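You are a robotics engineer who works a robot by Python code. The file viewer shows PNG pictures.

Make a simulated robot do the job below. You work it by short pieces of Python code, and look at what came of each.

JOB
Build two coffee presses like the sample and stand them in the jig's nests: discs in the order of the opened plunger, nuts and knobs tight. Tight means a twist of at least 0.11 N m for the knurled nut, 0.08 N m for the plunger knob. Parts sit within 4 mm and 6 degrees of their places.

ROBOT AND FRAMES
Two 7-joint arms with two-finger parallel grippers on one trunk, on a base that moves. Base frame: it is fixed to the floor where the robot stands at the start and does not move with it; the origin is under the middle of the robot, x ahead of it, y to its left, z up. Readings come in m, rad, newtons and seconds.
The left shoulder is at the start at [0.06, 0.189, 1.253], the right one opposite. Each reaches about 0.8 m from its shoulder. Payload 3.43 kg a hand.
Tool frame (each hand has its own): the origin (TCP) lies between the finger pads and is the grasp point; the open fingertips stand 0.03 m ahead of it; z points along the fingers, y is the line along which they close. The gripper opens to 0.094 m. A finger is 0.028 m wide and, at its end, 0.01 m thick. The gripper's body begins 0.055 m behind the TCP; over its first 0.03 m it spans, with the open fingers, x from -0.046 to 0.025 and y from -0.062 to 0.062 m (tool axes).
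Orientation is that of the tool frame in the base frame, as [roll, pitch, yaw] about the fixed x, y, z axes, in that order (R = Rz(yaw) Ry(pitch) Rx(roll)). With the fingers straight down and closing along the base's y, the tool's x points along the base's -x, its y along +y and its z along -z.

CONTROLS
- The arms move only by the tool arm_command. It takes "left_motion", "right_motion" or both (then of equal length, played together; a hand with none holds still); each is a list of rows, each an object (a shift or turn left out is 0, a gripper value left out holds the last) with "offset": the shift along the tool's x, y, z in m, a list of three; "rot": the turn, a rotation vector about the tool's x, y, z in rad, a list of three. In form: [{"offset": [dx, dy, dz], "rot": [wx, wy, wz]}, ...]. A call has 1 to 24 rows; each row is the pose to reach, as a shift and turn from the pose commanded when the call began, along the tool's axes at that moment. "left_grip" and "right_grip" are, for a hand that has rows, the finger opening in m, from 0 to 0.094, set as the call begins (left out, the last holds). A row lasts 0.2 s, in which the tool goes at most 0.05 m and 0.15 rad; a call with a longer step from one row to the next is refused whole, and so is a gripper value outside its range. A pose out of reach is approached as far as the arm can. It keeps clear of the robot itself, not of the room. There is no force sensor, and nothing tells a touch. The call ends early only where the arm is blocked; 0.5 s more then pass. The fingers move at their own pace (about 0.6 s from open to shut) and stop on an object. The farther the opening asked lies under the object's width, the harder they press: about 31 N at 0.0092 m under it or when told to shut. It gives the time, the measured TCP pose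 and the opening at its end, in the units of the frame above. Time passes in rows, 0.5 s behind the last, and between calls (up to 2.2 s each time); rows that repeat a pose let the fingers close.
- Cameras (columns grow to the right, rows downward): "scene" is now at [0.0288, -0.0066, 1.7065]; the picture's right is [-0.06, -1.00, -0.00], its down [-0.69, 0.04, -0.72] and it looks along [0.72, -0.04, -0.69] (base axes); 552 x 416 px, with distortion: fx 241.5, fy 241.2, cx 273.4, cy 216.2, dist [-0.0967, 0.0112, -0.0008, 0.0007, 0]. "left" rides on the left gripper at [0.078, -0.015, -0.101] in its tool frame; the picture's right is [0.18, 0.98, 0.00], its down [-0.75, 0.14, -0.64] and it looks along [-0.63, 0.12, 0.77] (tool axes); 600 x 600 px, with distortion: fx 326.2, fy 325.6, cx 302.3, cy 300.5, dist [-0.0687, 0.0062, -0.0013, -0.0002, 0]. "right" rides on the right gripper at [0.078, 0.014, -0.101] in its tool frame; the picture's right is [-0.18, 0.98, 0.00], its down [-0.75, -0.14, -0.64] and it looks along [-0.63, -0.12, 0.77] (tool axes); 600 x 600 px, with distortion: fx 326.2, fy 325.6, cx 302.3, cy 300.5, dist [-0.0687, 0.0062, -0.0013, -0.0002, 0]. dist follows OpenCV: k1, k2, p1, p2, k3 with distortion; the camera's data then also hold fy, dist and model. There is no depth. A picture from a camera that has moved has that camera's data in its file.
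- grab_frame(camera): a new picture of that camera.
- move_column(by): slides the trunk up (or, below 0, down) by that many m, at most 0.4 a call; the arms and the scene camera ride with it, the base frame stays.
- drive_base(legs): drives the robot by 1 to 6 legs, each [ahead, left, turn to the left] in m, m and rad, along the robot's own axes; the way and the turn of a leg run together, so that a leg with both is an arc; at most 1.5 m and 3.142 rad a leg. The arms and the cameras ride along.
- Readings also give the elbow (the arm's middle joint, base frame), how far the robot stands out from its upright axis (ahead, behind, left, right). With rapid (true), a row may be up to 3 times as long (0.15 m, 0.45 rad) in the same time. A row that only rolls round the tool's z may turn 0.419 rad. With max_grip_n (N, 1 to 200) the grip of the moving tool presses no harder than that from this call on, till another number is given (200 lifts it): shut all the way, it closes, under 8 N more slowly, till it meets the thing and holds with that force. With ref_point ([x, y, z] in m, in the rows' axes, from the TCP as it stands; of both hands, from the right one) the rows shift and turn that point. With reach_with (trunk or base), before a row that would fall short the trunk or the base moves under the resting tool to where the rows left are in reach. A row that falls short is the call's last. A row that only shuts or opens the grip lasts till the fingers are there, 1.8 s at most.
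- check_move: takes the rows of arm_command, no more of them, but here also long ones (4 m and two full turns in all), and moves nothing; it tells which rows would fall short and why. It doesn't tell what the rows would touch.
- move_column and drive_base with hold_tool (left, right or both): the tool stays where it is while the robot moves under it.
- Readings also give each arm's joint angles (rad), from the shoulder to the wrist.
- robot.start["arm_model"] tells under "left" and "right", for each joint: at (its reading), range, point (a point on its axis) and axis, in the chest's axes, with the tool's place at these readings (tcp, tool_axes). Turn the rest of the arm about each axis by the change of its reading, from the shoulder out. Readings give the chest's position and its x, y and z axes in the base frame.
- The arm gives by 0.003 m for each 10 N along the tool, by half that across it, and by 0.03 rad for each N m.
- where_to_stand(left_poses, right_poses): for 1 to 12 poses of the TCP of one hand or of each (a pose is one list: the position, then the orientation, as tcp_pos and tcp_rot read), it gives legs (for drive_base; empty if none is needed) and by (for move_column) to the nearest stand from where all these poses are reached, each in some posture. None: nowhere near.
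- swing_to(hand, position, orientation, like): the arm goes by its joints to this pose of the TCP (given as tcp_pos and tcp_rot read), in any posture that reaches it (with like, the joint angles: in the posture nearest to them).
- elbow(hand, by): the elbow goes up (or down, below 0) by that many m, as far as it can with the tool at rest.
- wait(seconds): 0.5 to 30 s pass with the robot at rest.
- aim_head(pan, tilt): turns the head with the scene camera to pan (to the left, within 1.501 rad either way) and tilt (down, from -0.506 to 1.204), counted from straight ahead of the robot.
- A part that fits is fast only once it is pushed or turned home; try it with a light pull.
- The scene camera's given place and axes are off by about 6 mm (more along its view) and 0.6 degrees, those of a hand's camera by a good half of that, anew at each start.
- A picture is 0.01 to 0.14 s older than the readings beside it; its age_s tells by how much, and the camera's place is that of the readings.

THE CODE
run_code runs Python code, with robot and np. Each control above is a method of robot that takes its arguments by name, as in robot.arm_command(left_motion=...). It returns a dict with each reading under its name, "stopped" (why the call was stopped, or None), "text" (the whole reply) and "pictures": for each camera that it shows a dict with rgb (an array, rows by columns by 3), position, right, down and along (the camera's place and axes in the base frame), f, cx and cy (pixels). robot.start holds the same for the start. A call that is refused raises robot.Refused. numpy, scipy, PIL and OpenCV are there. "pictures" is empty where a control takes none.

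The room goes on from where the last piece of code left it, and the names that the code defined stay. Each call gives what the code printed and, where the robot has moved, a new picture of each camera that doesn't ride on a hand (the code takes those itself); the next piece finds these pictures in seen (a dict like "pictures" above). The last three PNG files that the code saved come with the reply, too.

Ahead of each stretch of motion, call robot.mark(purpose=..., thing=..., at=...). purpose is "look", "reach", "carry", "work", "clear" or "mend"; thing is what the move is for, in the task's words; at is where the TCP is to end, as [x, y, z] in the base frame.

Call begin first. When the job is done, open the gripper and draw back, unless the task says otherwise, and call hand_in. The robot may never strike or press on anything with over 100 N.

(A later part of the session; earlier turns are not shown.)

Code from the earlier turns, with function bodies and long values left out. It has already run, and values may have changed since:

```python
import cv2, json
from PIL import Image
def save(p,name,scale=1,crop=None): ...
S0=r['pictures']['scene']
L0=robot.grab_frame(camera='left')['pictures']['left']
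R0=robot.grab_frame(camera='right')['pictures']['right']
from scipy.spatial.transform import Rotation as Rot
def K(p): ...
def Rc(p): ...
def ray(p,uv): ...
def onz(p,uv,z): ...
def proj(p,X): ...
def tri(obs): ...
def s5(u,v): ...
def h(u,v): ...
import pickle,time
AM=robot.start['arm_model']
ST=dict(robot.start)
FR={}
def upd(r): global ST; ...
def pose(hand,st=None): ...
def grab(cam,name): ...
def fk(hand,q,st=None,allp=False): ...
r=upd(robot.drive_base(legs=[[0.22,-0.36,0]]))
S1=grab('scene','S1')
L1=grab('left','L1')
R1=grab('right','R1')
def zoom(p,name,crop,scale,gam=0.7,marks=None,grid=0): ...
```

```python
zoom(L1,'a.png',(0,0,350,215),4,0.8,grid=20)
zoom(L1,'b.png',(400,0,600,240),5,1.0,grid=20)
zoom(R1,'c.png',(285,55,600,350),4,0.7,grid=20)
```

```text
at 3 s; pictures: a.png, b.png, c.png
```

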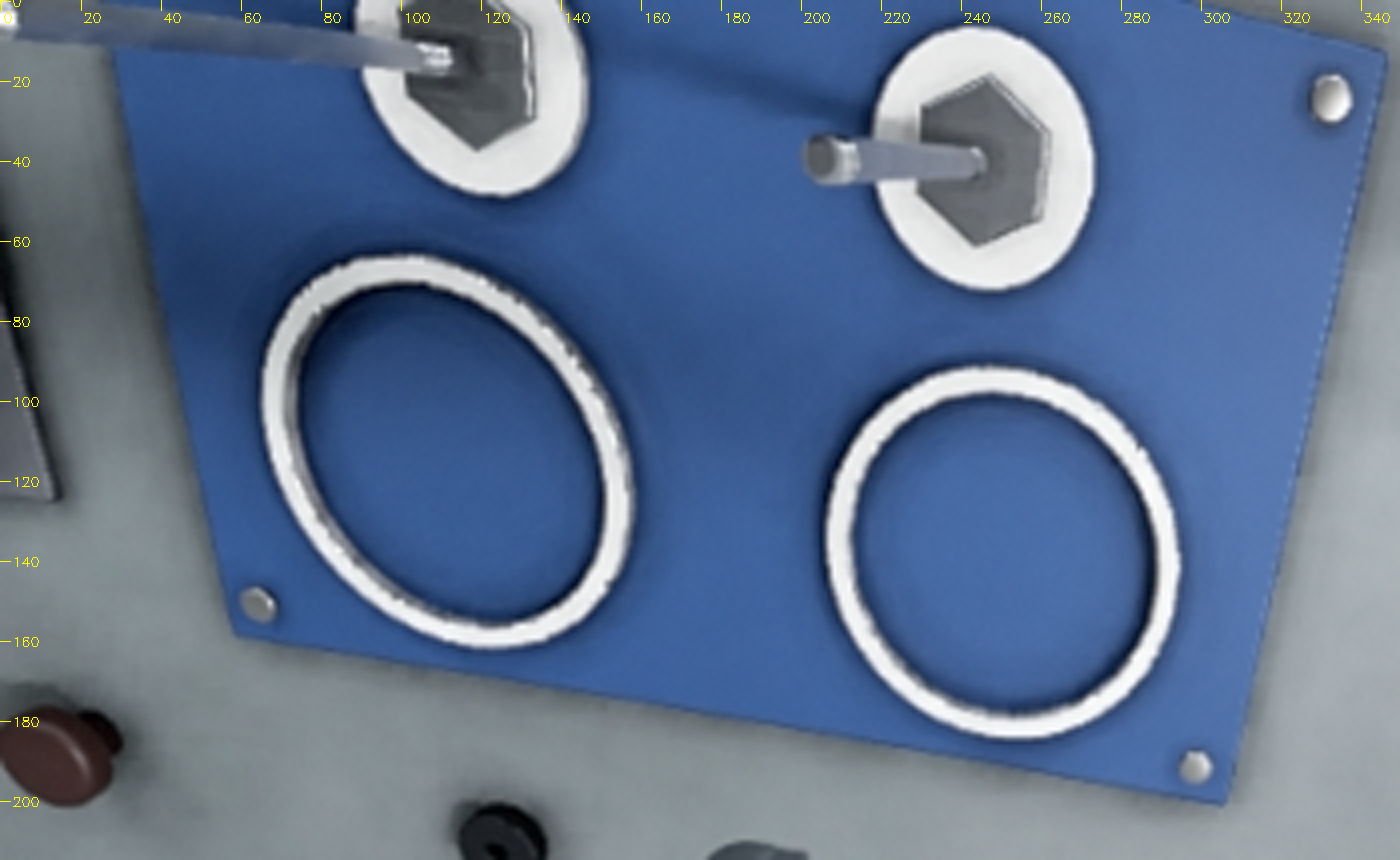

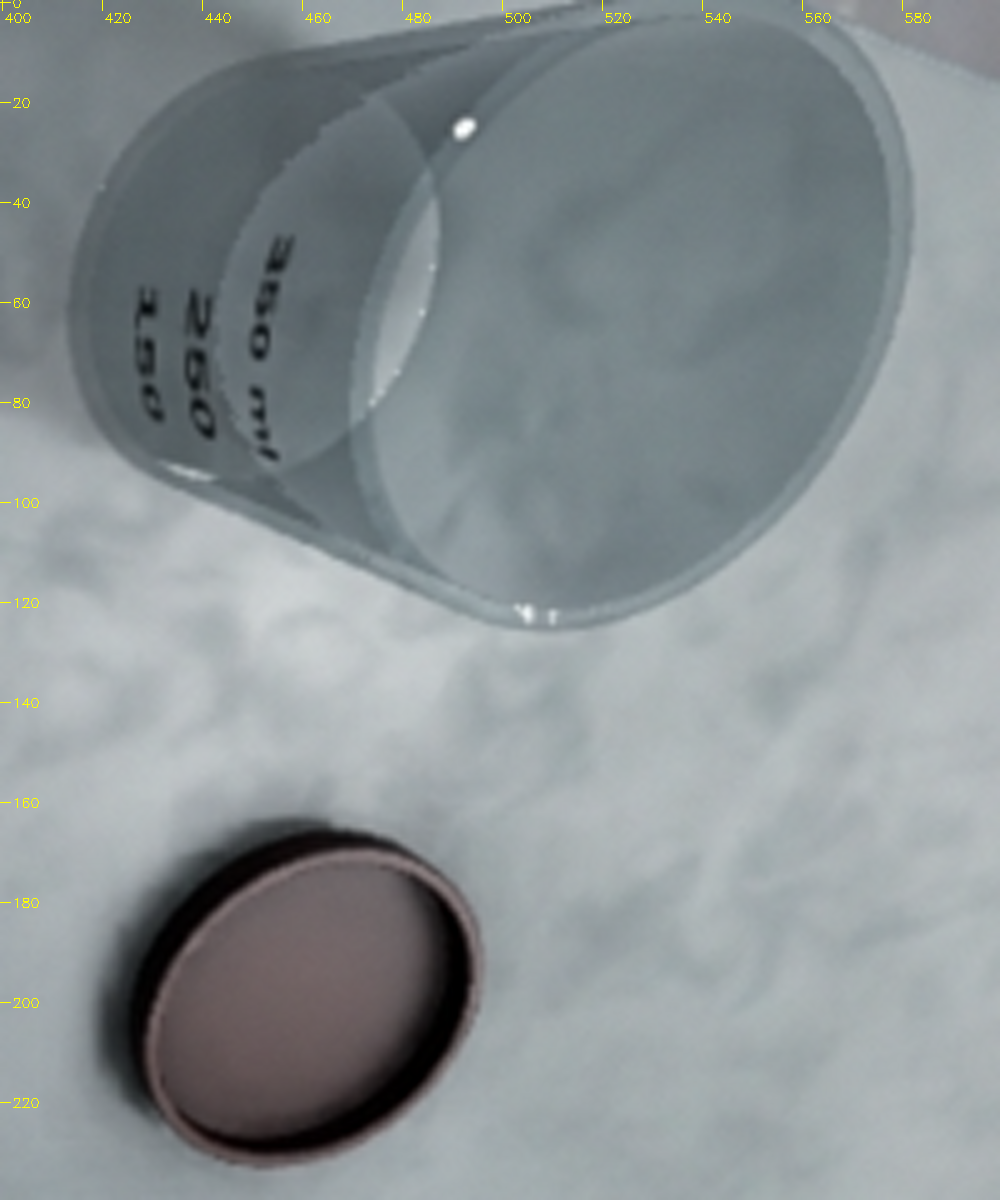

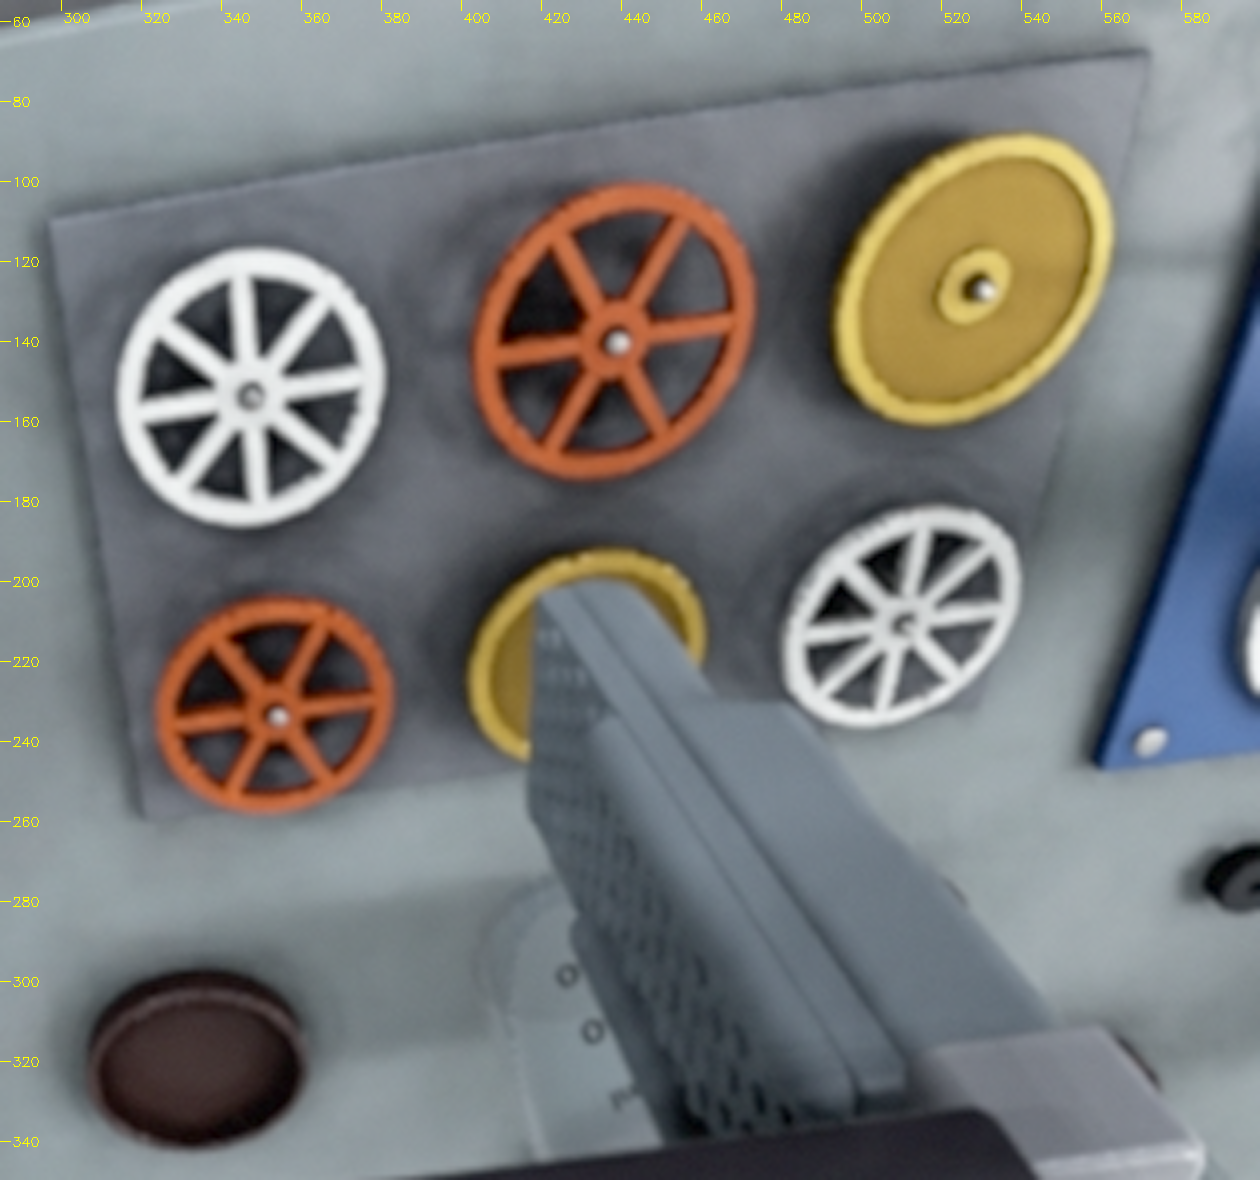

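```python
from scipy.optimize import least_squares
from scipy.ndimage import map_coordinates, gaussian_filter
V={}; PRI={}; POBS=[]; COBS=[]; CIR={}
for c,(st,sr) in dict(scene=(.006,.008),left=(.003,.005),right=(.003,.005)).items():
    for i in range(6): V['%s%d'%(c,i)]=0.;PRI['%s%d'%(c,i)]=(0,st if i<3 else sr)
def cam(n,v=None):
    v=v or V; p=FR[n] if isinstance(n,str) else n; c=p['cam']
    if '_R' not in p: p['_R']=Rc(p)
    R=p['_R']; d=np.array([v[c+str(i)] for i in range(6)])
    if isinstance(n,str) and n+'_f0' in v: d=d+np.array([v[n+'_f%d'%i] for i in range(6)])
    R2=R@cv2.Rodrigues(d[3:])[0]
    q=dict(p); q['position']=np.array(p['position'])+R@d[:3]; q['right'],q['down'],q['along']=R2.T; q['_R']=R2
    return q
def norm_uv(p,uvs):
    n=cv2.undistortPointsIter(np.array(uvs,float).reshape(-1,1,2),K(p),np.array(p['dist'],float),None,None,(3,50,1e-9))[:,0]
    return np.c_[n,np.ones(len(n))]
def Z_(crop,s): return lambda X,Y:(crop[0]+(X+.5)/s-.5,crop[1]+(Y+.5)/s-.5)
def P(name,v=None):
    v=v or V; return np.array([v[name+'.x'],v[name+'.y'],v[name+'.z']])
def addp(fr,name,uv,sig=0.5,init=None):
    POBS.append((fr,name,norm_uv(FR[fr],[uv])[0],sig,uv))
    if name+'.x' not in V:
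        X=init if init is not None else onz(cam(fr),uv,0.86)
        for a,x in zip('xyz',X): V[name+'.'+a]=x; PRI[name+'.'+a]=(x,0.3)
def defc(name,xy,z,r,init):
    CIR[name]=(xy+'.x',xy+'.y',z,r)
    for k,x in zip(CIR[name],init):
        if k not in V: V[k]=x; PRI[k]=(x,0.1)
def cpts(c,n=72,a=None):
    if isinstance(c,str): c=[V[k] for k in CIR[c]]
    t=np.linspace(0,2*np.pi,n,endpoint=False) if a is None else np.radians(a)
    return np.c_[c[0]+c[3]*np.cos(t),c[1]+c[3]*np.sin(t),np.full(len(t),c[2])]
def edges(p,c,pol,w=3,chan=None,a=None,n=72,thr=6):
    if isinstance(c,str): c=[V[k] for k in CIR[c]]
    im=p['rgb'].astype(float); g=im@np.array(chan if chan is not None else [1/3,1/3,1/3])
    U=proj(p,cpts(c,n,a)); da=(np.linspace(0,360,n,endpoint=False) if a is None else np.array(a))
    T=proj(p,cpts(c,n,da+1))-proj(p,cpts(c,n,da-1)); O=proj(p,cpts([c[0],c[1],c[2],c[3]*1.05],n,a))-U
    out=[]; s=np.arange(-w-1,w+1.01,.25)
    for u,t,o in zip(U,T,O):
        if not(w+2<u[0]<g.shape[1]-w-3 and w+2<u[1]<g.shape[0]-w-3): continue
        t=t/np.linalg.norm(t); nr=np.array([t[1],-t[0]]); nr*=np.sign(nr@o)
        pr=np.mean([map_coordinates(g,[u[1]+s*nr[1]+k*t[1],u[0]+s*nr[0]+k*t[0]],order=1) for k in(-1,0,1)],0)
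        d=np.gradient(gaussian_filter(pr,2),.25); d=np.abs(d) if pol==0 else pol*d
        i=4+np.argmax(d[4:-4])
        if d[i]<thr or i==4 or i==len(d)-5: continue
        den=d[i-1]-2*d[i]+d[i+1]; off=0.5*(d[i-1]-d[i+1])/den if den<0 else 0
        out.append(u+nr*(s[i]+.25*off))
    return np.array(out).reshape(-1,2)
def addc(fr,name,pol,sig=0.5,**kw):
    global COBS
    e=edges(cam(fr),name,pol,**kw)
    COBS=[o for o in COBS if not(o[0]==fr and o[1]==name)]
    if len(e)>2: COBS.append((fr,name,norm_uv(FR[fr],e),sig,e))
    return e
def cres(q,c,N):
    D=N@q['_R'].T; o=q['position']; s=(c[2]-o[2])/D[:,2]; X=o+D*s[:,None]
    e=X[:,:2]-np.array(c[:2]); rr=np.linalg.norm(e,axis=1); e=e/rr[:,None]
    # gradient of radial distance per pixel
    g=[]
    for ax in (0,1):
        a=q['_R'][:,ax]; dX=s[:,None]*(a[None,:]-D*(a[2]/D[:,2])[:,None]); g.append((dX[:,:2]*e).sum(1)/q['f'])
    return (rr-c[3])/np.hypot(*g)
def resid(v,detail=False):
    cs={}; out=[]; det=[]
    def C(fr):
        if fr not in cs: cs[fr]=cam(fr,v)
        return cs[fr]
    for fr,name,N,sig,_ in POBS:
        q=C(fr); c=(P(name,v)-q['position'])@q['_R']; e=(c[:2]/c[2]-N[:2])*q['f']; out.append(e/sig); det.append((fr,name,np.round(e,2)))
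    for fr,name,N,sig,_ in COBS:
        e=cres(C(fr),[v[k] for k in CIR[name]],N); er=np.sign(e)*np.sqrt(2*0.25*(np.sqrt(1+e*e/0.25)-1))
        out.append(er/sig*np.sqrt(min(1,12/len(e)))); det.append((fr,name,len(e),round(float(np.mean(e)),2),round(float(np.median(np.abs(e))),2)))
    out.append(np.array([(v[k]-m)/s for k,(m,s) in PRI.items()]))
    return det if detail else np.concatenate(out)
SD={}
def solve(keys=None,fvars=True,show=True):
    if fvars:
        for fr in set(o[0] for o in POBS+COBS):
            for i in range(6):
                k=fr+'_f%d'%i
                if k not in V: V[k]=0.;PRI[k]=(0,0.0003 if i<3 else 0.0008)
    ks=keys or list(V)
    def f(x):
        v=dict(V); v.update(zip(ks,x)); return resid(v)
    s=least_squares(f,[V[k] for k in ks],x_scale=0.001,method='trf',max_nfev=12)
    V.update(zip(ks,s.x)); cov=np.linalg.pinv(s.jac.T@s.jac); SD.update(zip(ks,np.sqrt(np.diag(cov))))
    if show:
        print('cost',s.cost)
        for c in('scene','left','right'): print(c,np.array([V[c+str(i)] for i in range(6)]),np.array([SD.get(c+str(i),0) for i in range(6)]))
def showv(*pre):
    for k in V:
        if any(k.startswith(p) for p in pre) and '_f' not in k: print('%s=%.4f(%.1f)'%(k,V[k],SD.get(k,0)*1e3),end='  ')
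    print()
z=Z_((0,0),4)
for n,xy in dict(sFL=(1332,98),sBL=(1196,766),sBR=(258,604)).items(): addp('L1',n,z(*xy))
addp('L1','tipL',z(820,159),init=[0.59,-0.285,1.01])
z=Z_((285,55),4)
for n,xy in dict(sBR=(1151,742),pW2=(251,396),pO2=(619,342),pY2=(985,290),pO1=(279,716),pW1=(907,624),mFR=(50,220),mFL=(1149,48),mBR=(145,820)).items(): addp('R1',n,z(*xy),0.7)
z=Z_((120,140),3.5)
for n,xy in dict(sFL=(352,678),sFR=(633,667),sBL=(366,528),sBR=(617,519),pW2=(908,631),pO2=(822,637),pY2=(733,644),pO1=(882,550),pW1=(717,561),tipL=(415,573),tipR=(554,569)).items(): addp('S1',n,z(*xy),0.7)
for n,xy in dict(sFR=(798,509),sFL=(472,525),sBL=(445,371),tipL=(597,370),tipR=(750,364),pY2=(910,480),pW1=(871,397),pO1=(1052,386)).items(): addp('S0',n,s5(*xy),0.7)
addp('R0','sFR',h(458,463));z=Z_((0,150),4);addp('L0','sFL',z(39,151));addp('L0','sBL',z(183,559))
addp('R0','pY2',Z_((80,270),4)(637,241))
solve(); showv('s','t','p','m')
for d in resid(V,True): print(d,end=' ')
```

```text
cost 6.416613534646442
scene [-0.0039  0.0003 -0.0037  0.0016 -0.0047 -0.0064] [0.0041 0.0046 0.0037 0.0049 0.0041 0.0033]
left [-0.     -0.001  -0.0011  0.0023  0.0032 -0.0029] [0.0024 0.0025 0.0026 0.0045 0.0032 0.0027]
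right [-0.0003  0.0012  0.0021 -0.0045  0.0014 -0.0065] [0.0025 0.0025 0.0027 0.0042 0.0043 0.0028]
scene0=-0.0039(4.1)  scene1=0.0003(4.6)  scene2=-0.0037(3.7)  scene3=0.0016(4.9)  scene4=-0.0047(4.1)  scene5=-0.0064(3.3)  sFL.x=0.5616(2.6)  sFL.y=-0.1982(2.7)  sFL.z=0.8614(2.9)  sBL.x=0.7262(2.7)  sBL.y=-0.2001(2.7)  sBL.z=0.8620(3.2)  sBR.x=0.7249(2.6)  sBR.y=-0.4758(2.9)  sBR.z=0.8591(3.1)  tipL.x=0.5890(2.4)  tipL.y=-0.2772(2.5)  tipL.z=1.0228(4.2)  pW2.x=0.5677(3.0)  pW2.y=-0.7559(2.6)  pW2.z=0.8758(6.2)  pO2.x=0.5692(2.8)  pO2.y=-0.6656(2.8)  pO2.z=0.8774(4.9)  pY2.x=0.5700(2.5)  pY2.y=-0.5760(2.7)  pY2.z=0.8769(2.9)  pO1.x=0.6583(3.3)  pO1.y=-0.7568(2.6)  pO1.z=0.8766(4.8)  pW1.x=0.6598(2.8)  pW1.y=-0.5770(2.9)  pW1.z=0.8756(3.7)  mFR.x=0.5221(45.7)  mFR.y=-0.7984(13.4)  mFR.z=0.8606(296.2)  mFL.x=0.5252(39.7)  mFL.y=-0.5358(169.0)  mFL.z=0.8588(244.7)  mBR.x=0.6964(162.7)  mBR.y=-0.8012(13.5)  mBR.z=0.8617(251.7)  sFR.x=0.5587(4.1)  sFR.y=-0.4744(2.8)  sFR.z=0.8612(5.1)  tipR.x=0.5902(4.8)  tipR.y=-0.3972(3.3)  tipR.z=1.0178(7.4)  
('L1', 'sFL', array([-0.07, -0.15])) ('L1', 'sBL', array([0.05, 0.1 ])) ('L1', 'sBR', array([-0.04, -0.05])) ('L1', 'tipL', array([0.01, 0.01])) ('R1', 'sBR', array([-0.09,  0.18])) ('R1', 'pW2', array([0.01, 0.01])) ('R1', 'pO2', array([-0.01, -0.03])) ('R1', 'pY2', array([-0.23, -0.36])) ('R1', 'pO1', array([-0.02,  0.04])) ('R1', 'pW1', array([0.01, 0.01])) ('R1', 'mFR', array([ 0., -0.])) ('R1', 'mFL', array([ 0., -0.])) ('R1', 'mBR', array([ 0., -0.])) ('S1', 'sFL', array([-0.06, -0.  ])) ('S1', 'sFR', array([-0.19,  0.15])) ('S1', 'sBL', array([0.21, 0.16])) ('S1', 'sBR', array([-0.77,  0.21])) ('S1', 'pW2', array([0.01, 0.05])) ('S1', 'pO2', array([-0.02, -0.09])) ('S1', 'pY2', array([ 0.27, -0.27])) ('S1', 'pO1', array([-0.37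, -0.06])) ('S1', 'pW1', array([ 0.04, -0.04])) ('S1', 'tipL', array([0.14, 0.4 ])) ('S1', 'tipR', array([0.08, 0.11])) ('S0', 'sFR', array([-0.14, -0.07])) ('S0', 'sFL', array([ 0.13, -0.01])) ('S0', 'sBL', array([-0.18, -0.14])) ('S0', 'tipL', array([ 0.04, -0.44])) ('S0', 'tipR', array([-0.1 , -0.13])) ('S0', 'pY2', array([ 0.35, -0.18])) ('S0', 'pW1', array([-0.02,  0.08])) ('S0', 'pO1', array([0.34, 0.19])) ('R0', 'sFR', array([-0.07,  0.03])) ('L0', 'sFL', array([0.1 , 0.19])) ('L0', 'sBL', array([-0.05, -0.11])) ('R0', 'pY2', array([0.31, 0.19]))
at 3 s; pictures: none, as the robot has not moved
```

```python
def Rdown(yaw=0,tilt=0):
    # yaw: direction the camera looks (deg from +x); tilt: fingers lean toward that direction (camera on the low side)
    return Rot.from_euler('z',yaw,degrees=True).as_matrix()@Rot.from_euler('y',-tilt,degrees=True).as_matrix()@np.diag([-1.,1,-1])
def rv(R): return Rot.from_matrix(R).as_rotvec()
def Rm(v): return Rot.from_rotvec(v).as_matrix()
def dense(start,wps,blend=0.04):
    W=[start]+[(np.array(p,float),R) for p,R in wps]
    def lerp(a,b,t): return (a[0]+(b[0]-a[0])*t,a[1]@Rm(rv(a[1].T@b[1])*t))
    def L(a,b): return max(np.linalg.norm(b[0]-a[0]),np.linalg.norm(rv(a[1].T@b[1]))*0.1,1e-6)
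    out=[W[0]];cur=W[0]
    for i in range(1,len(W)):
        if i<len(W)-1:
            la,lb=L(W[i-1],W[i]),L(W[i],W[i+1]); bl=blend[i-1] if isinstance(blend,(list,tuple)) else blend
            a=lerp(W[i],W[i-1],min(bl/la,0.5)); b=lerp(W[i],W[i+1],min(bl/lb,0.5))
            out+=[lerp(cur,a,t) for t in np.linspace(0,1,30)[1:]]
            out+=[lerp(lerp(a,W[i],t),lerp(W[i],b,t),t) for t in np.linspace(0,1,16)[1:]]; cur=b
        else: out+=[lerp(cur,W[i],t) for t in np.linspace(0,1,30)[1:]]
    return out
def sample(D,v=0.04,w=0.13,n=None,ease=True):
    s=[0]
    for a,b in zip(D[:-1],D[1:]): s.append(s[-1]+max(np.linalg.norm(b[0]-a[0])/v,np.linalg.norm(rv(a[1].T@b[1]))/w,1e-9))
    s=np.array(s); T=s[-1]
    if n is None: n=max(1,int(np.ceil(T+(1.25 if ease and T>1.2 else 0)-1e-6)))
    wt=np.ones(n)
    if ease and n>=3: wt[0]=.55;wt[-1]=.3
    if ease and n>=5: wt[-2]=.85
    ts=np.cumsum(wt)/wt.sum()*T; out=[]
    for t in ts:
        i=min(max(np.searchsorted(s,t),1),len(s)-1); f=(t-s[i-1])/(s[i]-s[i-1]); a,b=D[i-1],D[i]
        out.append((a[0]+(b[0]-a[0])*f,a[1]@Rm(rv(a[1].T@b[1])*f)))
    return out
def rows(base,poses):
    return [dict(offset=[float(x) for x in base[1].T@(p-base[0])],rot=[float(x) for x in rv(base[1].T@R)]) for p,R in poses]
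CMD={}
def play(seq,grip={},base={},check=False,quiet=False,**kw):
    # seq: hand -> list of absolute poses
    B={h_:base.get(h_) or pose(h_) for h_ in seq}; n=len(next(iter(seq.values())))
    if check:
        idx=np.unique(np.linspace(0,n-1,min(n,24)).round().astype(int))
        r=robot.check_move(**{h_+'_motion':rows(B[h_],[seq[h_][i] for i in idx]) for h_ in seq}); print('check:',n,'rows',r['text']); return r
    nch=int(np.ceil(n/24)); cuts=np.linspace(0,n,nch+1).round().astype(int)
    for i0,i1 in zip(cuts[:-1],cuts[1:]):
        a={h_+'_motion':rows(B[h_],seq[h_][i0:i1]) for h_ in seq}
        if i0==0: a.update({h_+'_grip':float(g) for h_,g in grip.items()})
        r=upd(robot.arm_command(**a,**kw))
        for h_ in seq: B[h_]=seq[h_][i1-1]; CMD[h_]=B[h_]
        if r['stopped']: print('STOPPED',r['stopped']); print(r['text']); break
    for h_ in seq:
        p,R=pose(h_); T=B[h_]
        if not quiet: print(h_,'t=%.1f'%ST['time'],'p',p,'err mm',np.round((p-T[0])*1e3,1),'rot mrad',np.round(rv(R@T[1].T)*1e3,0),'w',ST[h_+'_gripper_width'],'q',ST[h_+'_joint angles'])
    extra=[l for l in r['text'].split('\n') if not any(l.startswith(k) for k in('time','left_','right_','trunk travel','robot x','stands out','chest','head pan'))]
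    if extra: print(extra)
    return r
def go(left=None,right=None,lg=None,rg=None,v=0.04,w=0.13,blend=0.04,check=False,cmd=False,hold=0,**kw):
    Ds={};base={}
    for h_,wp in(('left',left),('right',right)):
        if wp is not None:
            base[h_]=CMD[h_] if cmd else pose(h_); Ds[h_]=dense(base[h_],wp,blend)
    n=max(len(sample(D,v,w)) for D in Ds.values())
    seq={h_:sample(D,v,w,n) for h_,D in Ds.items()}
    for h_ in seq: seq[h_]+= [seq[h_][-1]]*hold
    grip={h_:g for h_,g in(('left',lg),('right',rg)) if g is not None}
    return play(seq,grip,base,check,**kw)
def grip(hand,wd,force=None):
    a={hand+'_motion':[dict(offset=[0,0,0],rot=[0,0,0])],hand+'_grip':float(wd)}
    if force: a['max_grip_n']=force
    r=upd(robot.arm_command(**a)); print(hand,'grip ->',ST[hand+'_gripper_width'],'p',pose(hand)[0],r['stopped']); return r
print(Rdown(-90,45))
go(left=[([0.57,-0.11,1.13],Rdown(-90,45))],right=[([0.568,-0.74,0.99],Rdown())],check=True)
```

```text
[[-0.      1.      0.    ]
 [ 0.7071  0.     -0.7071]
 [-0.7071  0.     -0.7071]]
check: 15 rows left hand would fall short: row 13, 14, 15 (row 13: joint 6 at its end (1 is at the shoulder); short by 0.009 m and 0.122 rad; another posture of the arm reaches the last pose; with reach_with the robot looks for a place from which the rows are in reach)
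at 3 s; pictures: scene
```

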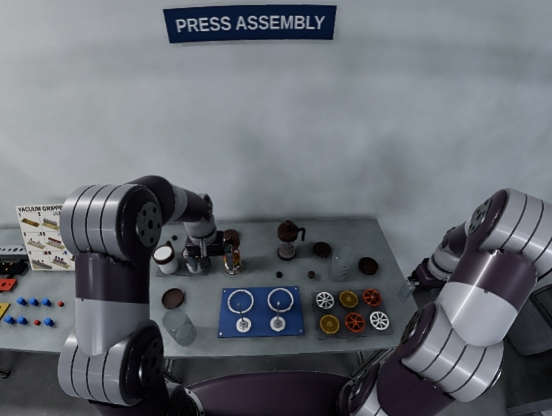

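```python
def ik(hand,p,R,q0,st=None,it=60,null=0.05):
    q=np.array(q0,float); rg=np.array(AM[hand]['range']); mid=rg.mean(1); hw=(rg[:,1]-rg[:,0])/2
    for k in range(it):
        pp,RR,pts,axs=fk(hand,q,st,True); e=np.r_[p-pp,0.2*rv(R@RR.T)]
        J=np.array([np.r_[np.cross(a,pp-x),0.2*a] for a,x in zip(axs,pts)]).T
        act=np.ones(7,bool)
        for _ in range(3):
            Ja=J*act; Ji=Ja.T@np.linalg.inv(Ja@Ja.T+1e-5*np.eye(6)); dq=Ji@e
            if k<it-8: dq=dq+(np.eye(7)-Ji@Ja)@(-null*((q-mid)/hw)**5*act*4)
            bad=((q+dq<rg[:,0])|(q+dq>rg[:,1]))&((q<=rg[:,0]+1e-6)|(q>=rg[:,1]-1e-6))&act
            if not bad.any(): break
            act&=~bad
        m_=np.abs(dq).max(); q=np.clip(q+dq*min(1,0.3/max(m_,1e-9)),rg[:,0],rg[:,1])
    pp,RR=fk(hand,q,st); return q,np.linalg.norm(p-pp),np.linalg.norm(rv(R@RR.T))
def stand(x,y,th=0,zc=1.252):
    c,s=np.cos(th),np.sin(th); return {'chest position':[x+.002*c,y+.002*s,zc],'chest axes':[[c,s,0],[-s,c,0],[0,0,1]]}
def track(hand,poses,q0=None,st=None,every=1):
    q=q0 if q0 is not None else ST[hand+'_joint angles']
    for i,(p,R) in enumerate(poses):
        q,e1,e2=ik(hand,np.array(p),R,q,st,it=20)
        if i%every==0 or i==len(poses)-1: print(i,np.round(p,3),np.round(q,2),'%.4f %.3f'%(e1,e2))
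    return q
for pp,yaw,tilt in[([0.57,-0.11,1.13],-75,35),([0.56,-0.11,1.13],-65,40)]:
    go(left=[(pp,Rdown(yaw,tilt))],check=True)
    R=Rdown(yaw,tilt); Rct=np.array([[0.18,0.98,0],[-0.75,0.14,-0.64],[-0.63,0.12,0.77]])
    q=dict(L1); q['position']=np.array(pp)+R@[0.078,-0.015,-0.101]; q['right'],q['down'],q['along']=Rct@R.T
    print(proj(q,[P('tipL'),P('tipR'),P('tipL')-[0,0,.14],P('tipR')-[0,0,.14]]))
    track('left',sample(dense(pose('left'),[(pp,R)])),every=4)
```

```text
check: 13 rows every row is in reach
[[262.9453 229.6581]
 [237.4171 263.3906]
 [281.0104 116.245 ]
 [253.3845 172.6568]]
0 [ 0.655 -0.206  1.145] [-0.08  0.35  0.16  1.88  0.02  0.73 -0.  ] 0.0000 0.000
4 [ 0.625 -0.171  1.14 ] [ 0.13  0.23  0.17  2.12  0.44  0.53 -1.  ] 0.0000 0.000
8 [ 0.594 -0.137  1.134] [ 0.41  0.19  0.28  2.15  0.8   0.67 -2.02] 0.0000 0.000
12 [ 0.57 -0.11  1.13] [ 0.6   0.28  0.28  2.1   0.78  0.88 -2.54] 0.0000 0.000
check: 12 rows every row is in reach
[[244.7982 206.9347]
 [208.4197 235.5583]
 [266.2377  84.4612]
 [227.1886 138.5509]]
0 [ 0.654 -0.205  1.145] [-0.07  0.34  0.16  1.89  0.03  0.72 -0.  ] 0.0000 0.000
4 [ 0.617 -0.168  1.139] [ 0.17  0.17  0.23  2.16  0.58  0.47 -1.15] 0.0000 0.000
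8 [ 0.58  -0.13   1.133] [ 0.52  0.11  0.4   2.17  0.98  0.7  -2.25] 0.0000 0.000
11 [ 0.56 -0.11  1.13] [ 0.69  0.18  0.43  2.12  0.94  0.88 -2.6 ] 0.0000 0.000
at 3 s; pictures: scene
```

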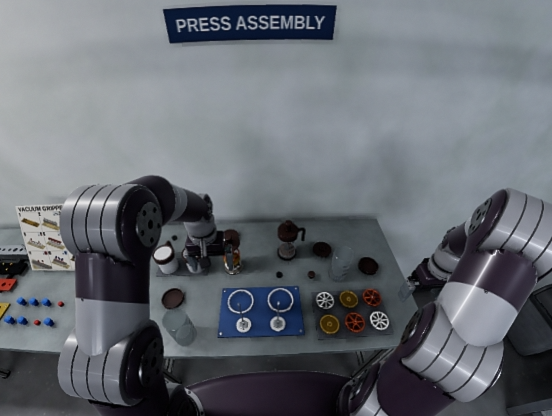

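```python
robot.mark(purpose='reach',thing='white disc',at=[0.568,-0.756,0.95])
go(left=[([0.56,-0.11,1.13],Rdown(-65,40))],right=[([0.568,-0.756,0.95],Rdown())],rg=0.078)
L2=grab('left','L2');R2=grab('right','R2');S2=grab('scene','S2')
names=['sFL','sFR','sBL','sBR','tipL','tipR','pW1','pW2','pO1','pO2','pY2']
zoom(L2,'a.png',(0,0,600,420),2.4,0.8,marks=[proj(cam('L2'),[P(n) for n in names])],grid=50)
zoom(R2,'b.png',(0,0,600,420),2.4,0.8,marks=[proj(cam('R2'),[P(n) for n in names])],grid=50)
```

```text
left t=6.6 p [ 0.5594 -0.1078  1.1304] err mm [-0.6  2.2  0.4] rot mrad [ 2. -1. -0.] w 0.0939 q [0.693, 0.007, 0.703, 1.943, 0.892, 0.927, -2.539]
right t=6.6 p [ 0.5659 -0.7546  0.9529] err mm [-2.1  1.4  2.9] rot mrad [ 2. -2. -2.] w 0.0783 q [0.62, 0.682, 0.445, 1.794, 0.016, 0.218, -0.634]
["left joints allow a turn about the tool's z of: [0.524, -5.585]", "right joints allow a turn about the tool's z of: [3.491, -2.269]"]
at 7 s; pictures: scene, a.png, b.png
```

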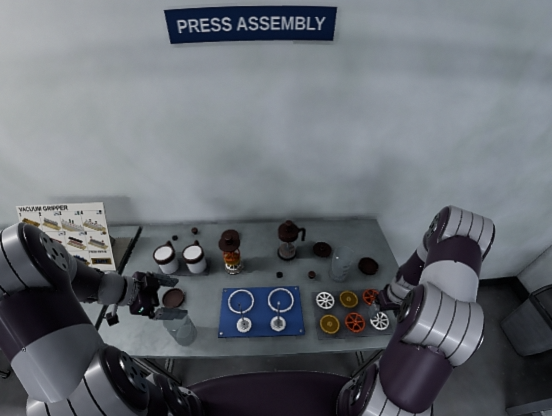

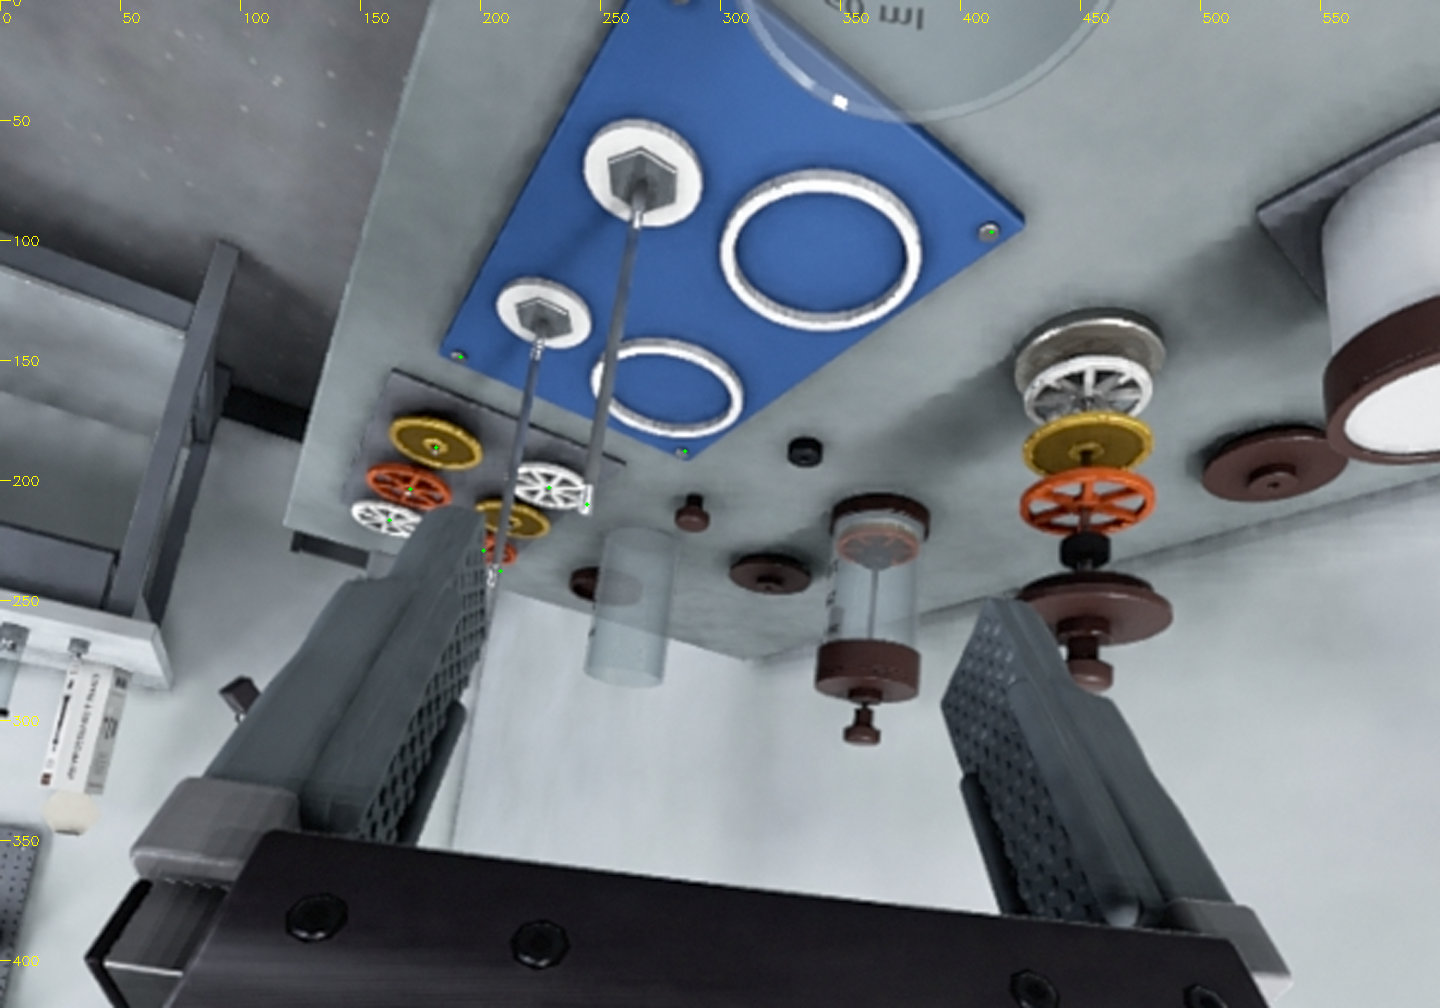

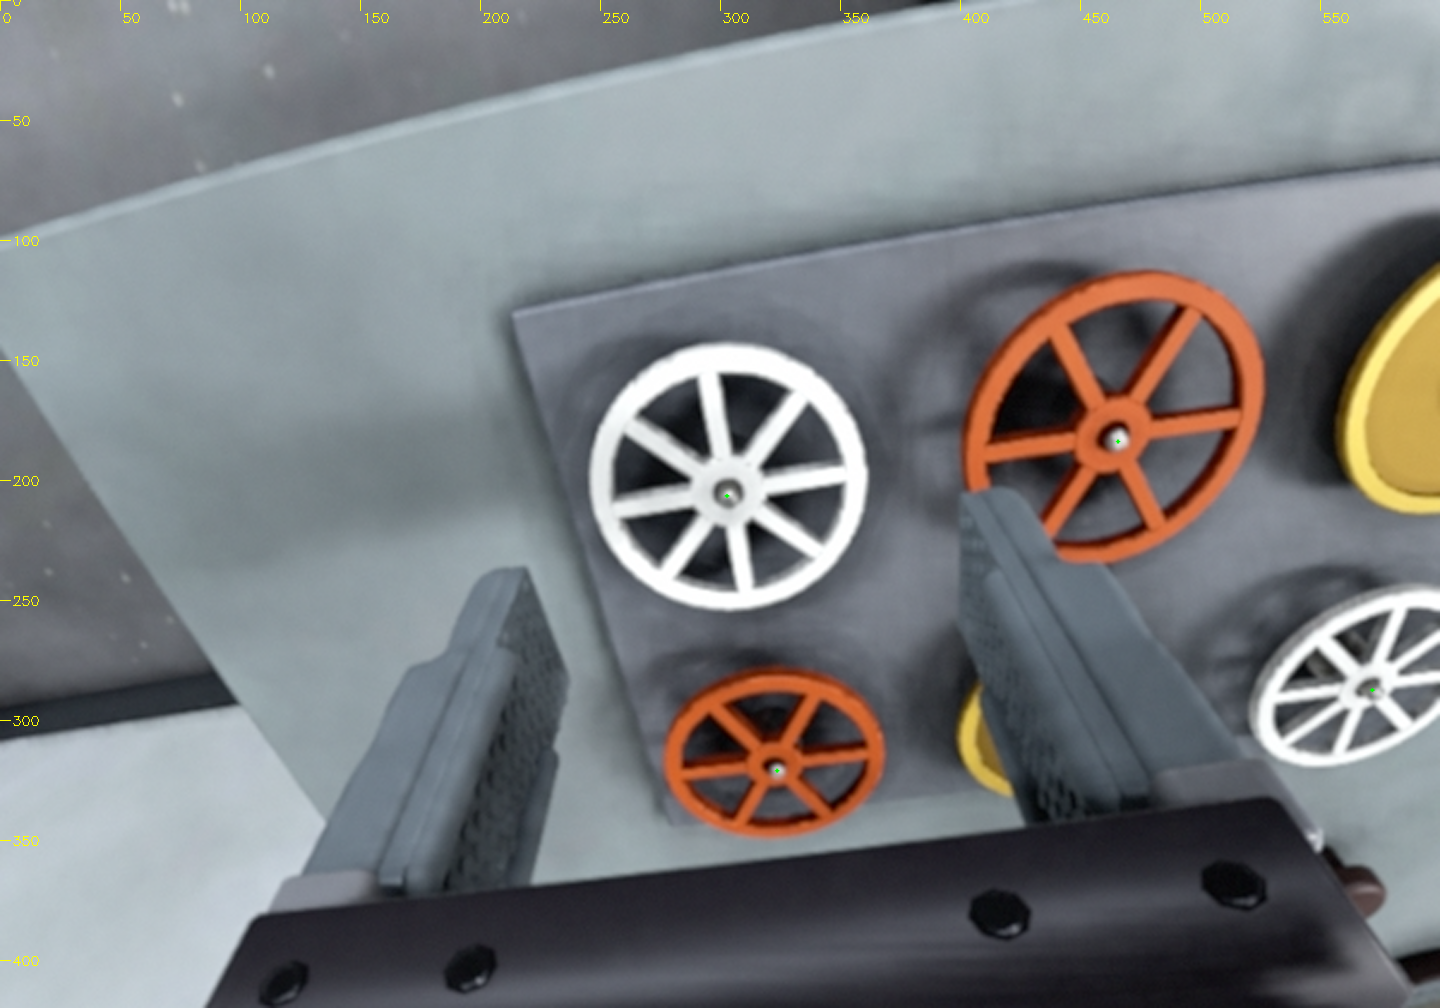

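```python
zoom(L2,'a.png',(395,115,515,300),6.5,0.7,grid=20)
zoom(L2,'b.png',(230,170,400,320),7,0.7,grid=20)
zoom(L2,'c.png',(170,40,310,250),5.5,0.9,grid=20)
```

```text
at 7 s; pictures: a.png, b.png, c.png
```

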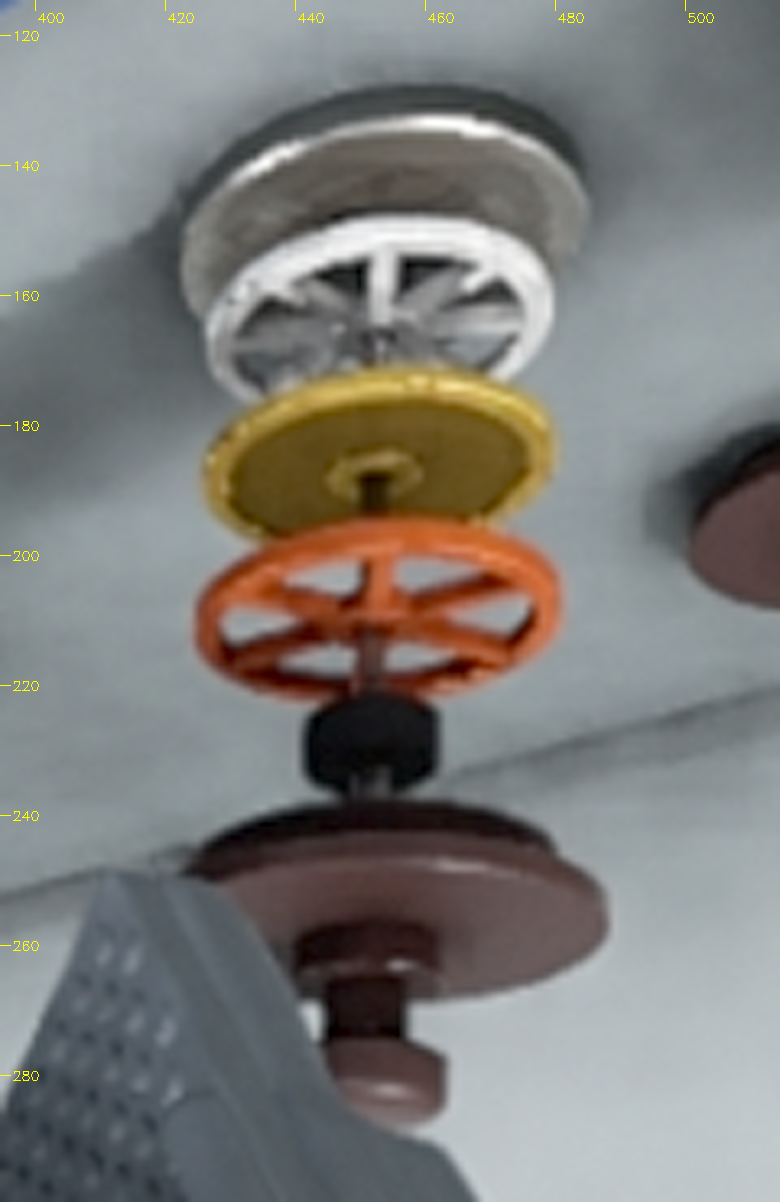

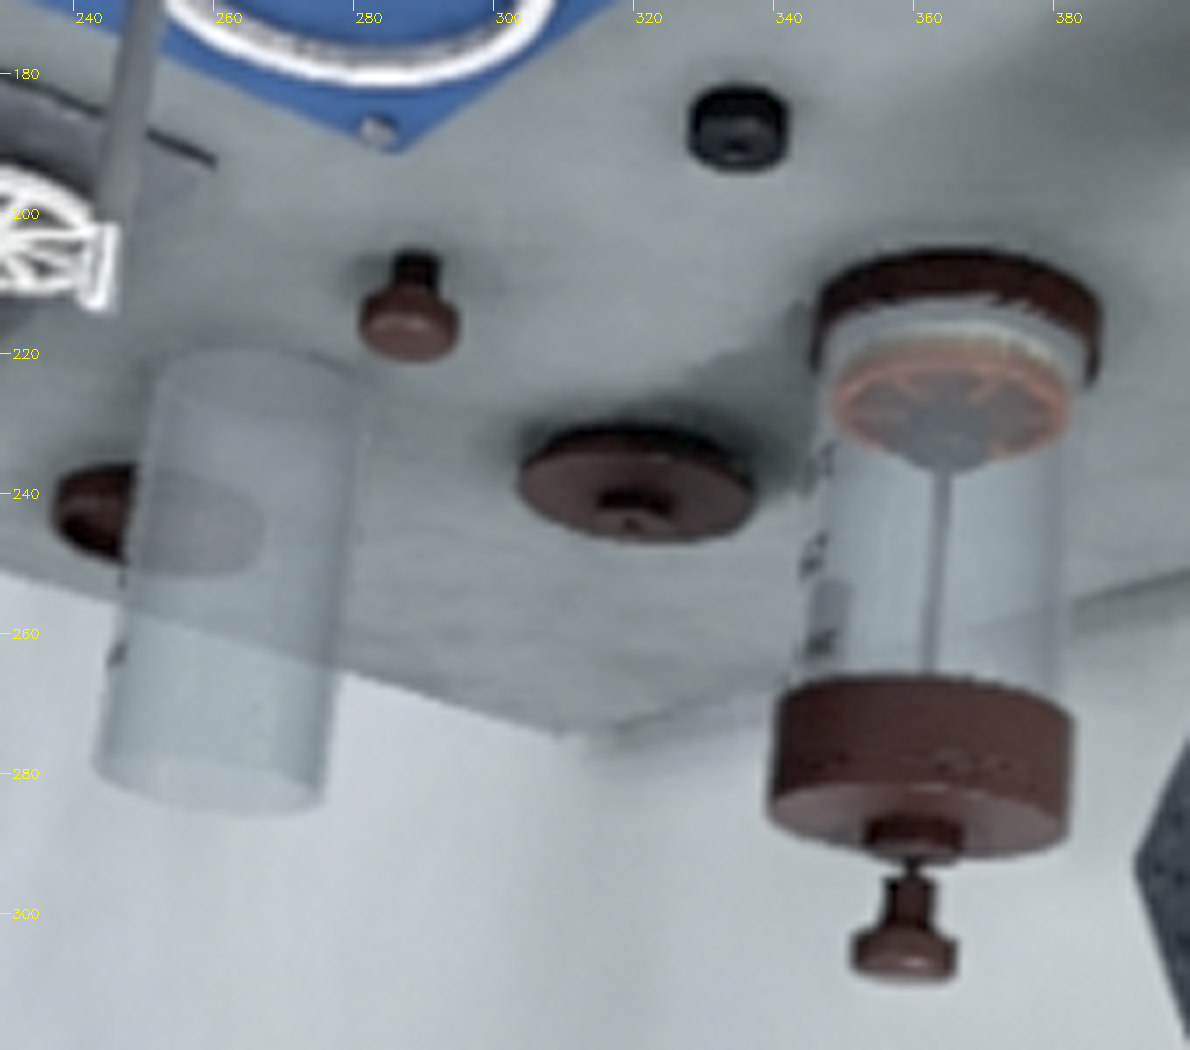

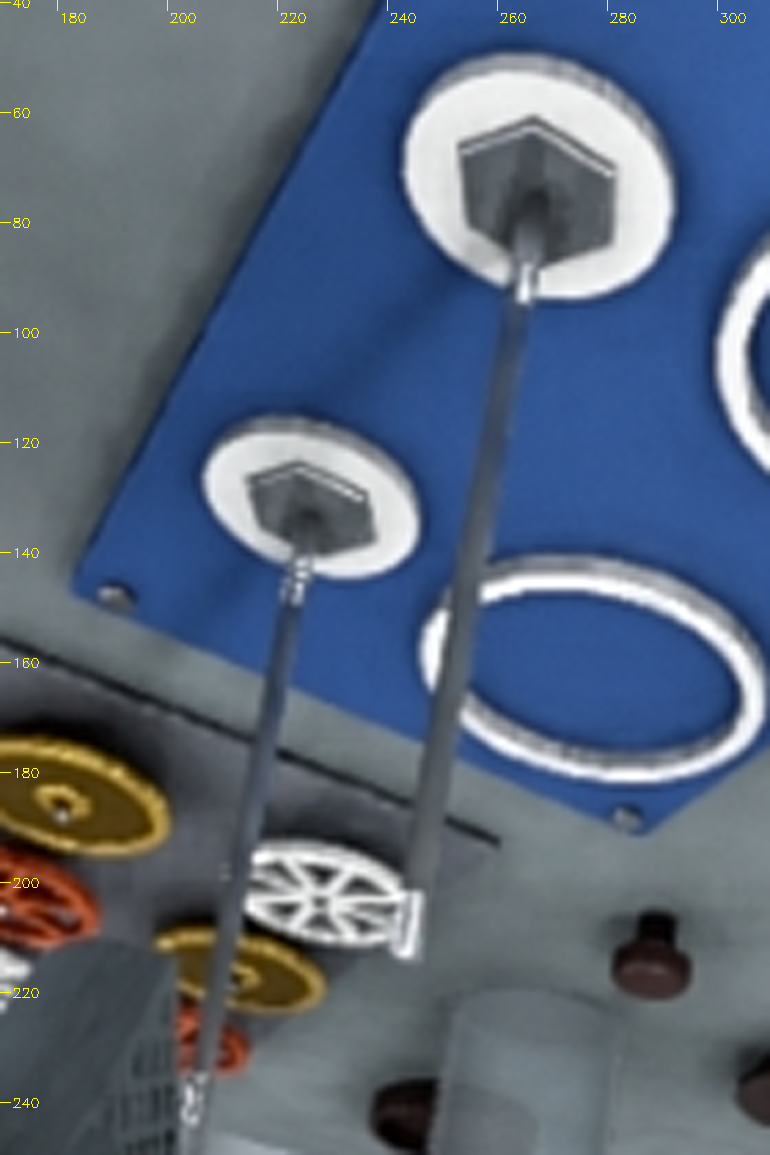

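```python
def ang(fr,c,side='far',half=80,n=33):
    if isinstance(c,str): c=[V[k] for k in CIR[c]]
    o=(cam(fr) if isinstance(fr,str) else fr)['position']; a=np.degrees(np.arctan2(c[1]-o[1],c[0]-o[0]))+(0 if side=='far' else 180)
    return a+np.linspace(-half,half,n)
z=Z_((170,40),5.5)
addp('L2','sFR',z(116,597));addp('L2','sBR',z(628,819));addp('L2','sBL',Z_((0,0),2.4)(988,232));addp('L2','pY2',z(62,812),0.7)
addp('L2','tipL',z(404,950),0.7);addp('L2','tipR',z(189,1122),1.0)
z=Z_((0,0),2.4)
for n,xy in dict(pW2=(729,495),pO2=(1119,439),pO1=(777,770),pW1=(1372,691),mFR=(515,316)).items(): addp('R2',n,z(*xy),0.7)
solve(show=False)
for nm,xy in dict(nestL=(0.677,-0.264),nestR=(0.676,-0.412)).items():
    defc(nm+'o',nm,'nest.z','nest.ro',[*xy,0.866,0.046]); defc(nm+'i',nm,'nest.z','nest.ri',[*xy,0.866,0.040])
for nm,xy in dict(holdL=(0.589,-0.277),holdR=(0.588,-0.397)).items(): defc(nm,nm,'hold.z','hold.r',[*xy,0.866,0.026])
for nm,xy in dict(W2=(0.5677,-0.756),O2=(0.569,-0.6656),Y2=(0.57,-0.576),O1=(0.658,-0.757),Y1=(0.659,-0.667),W1=(0.66,-0.577)).items():
    defc(nm,nm,nm[0]+'.z',nm[0]+'.r',[*xy,0.873,0.031])
def ov(fr,cs,name,crop=(0,0,600,420),s=2.4,gam=0.8,pts=[]):
    q=cam(fr); mk=[proj(q,cpts(c,36)) for c in cs]+[(o[4],(255,0,0)) for o in COBS if o[0]==fr]
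    if len(pts): mk.append((proj(q,pts),(0,255,255)))
    return zoom(FR[fr],name,crop,s,gam,marks=mk,grid=50 if s<4 else 20)
ov('L1',['nestLo','nestLi','nestRo','nestRi','holdL','holdR'],'a.png',(0,0,350,215),4)
ov('L2',['nestLo','nestLi','nestRo','nestRi','holdL','holdR','W1','Y2','O2','W2'],'b.png',(130,30,430,240),4.5)
ov('R2',['W2','O2','O1','W1'],'c.png',(220,90,600,360),3.6)
```

```text
at 7 s; pictures: a.png, b.png, c.png
```

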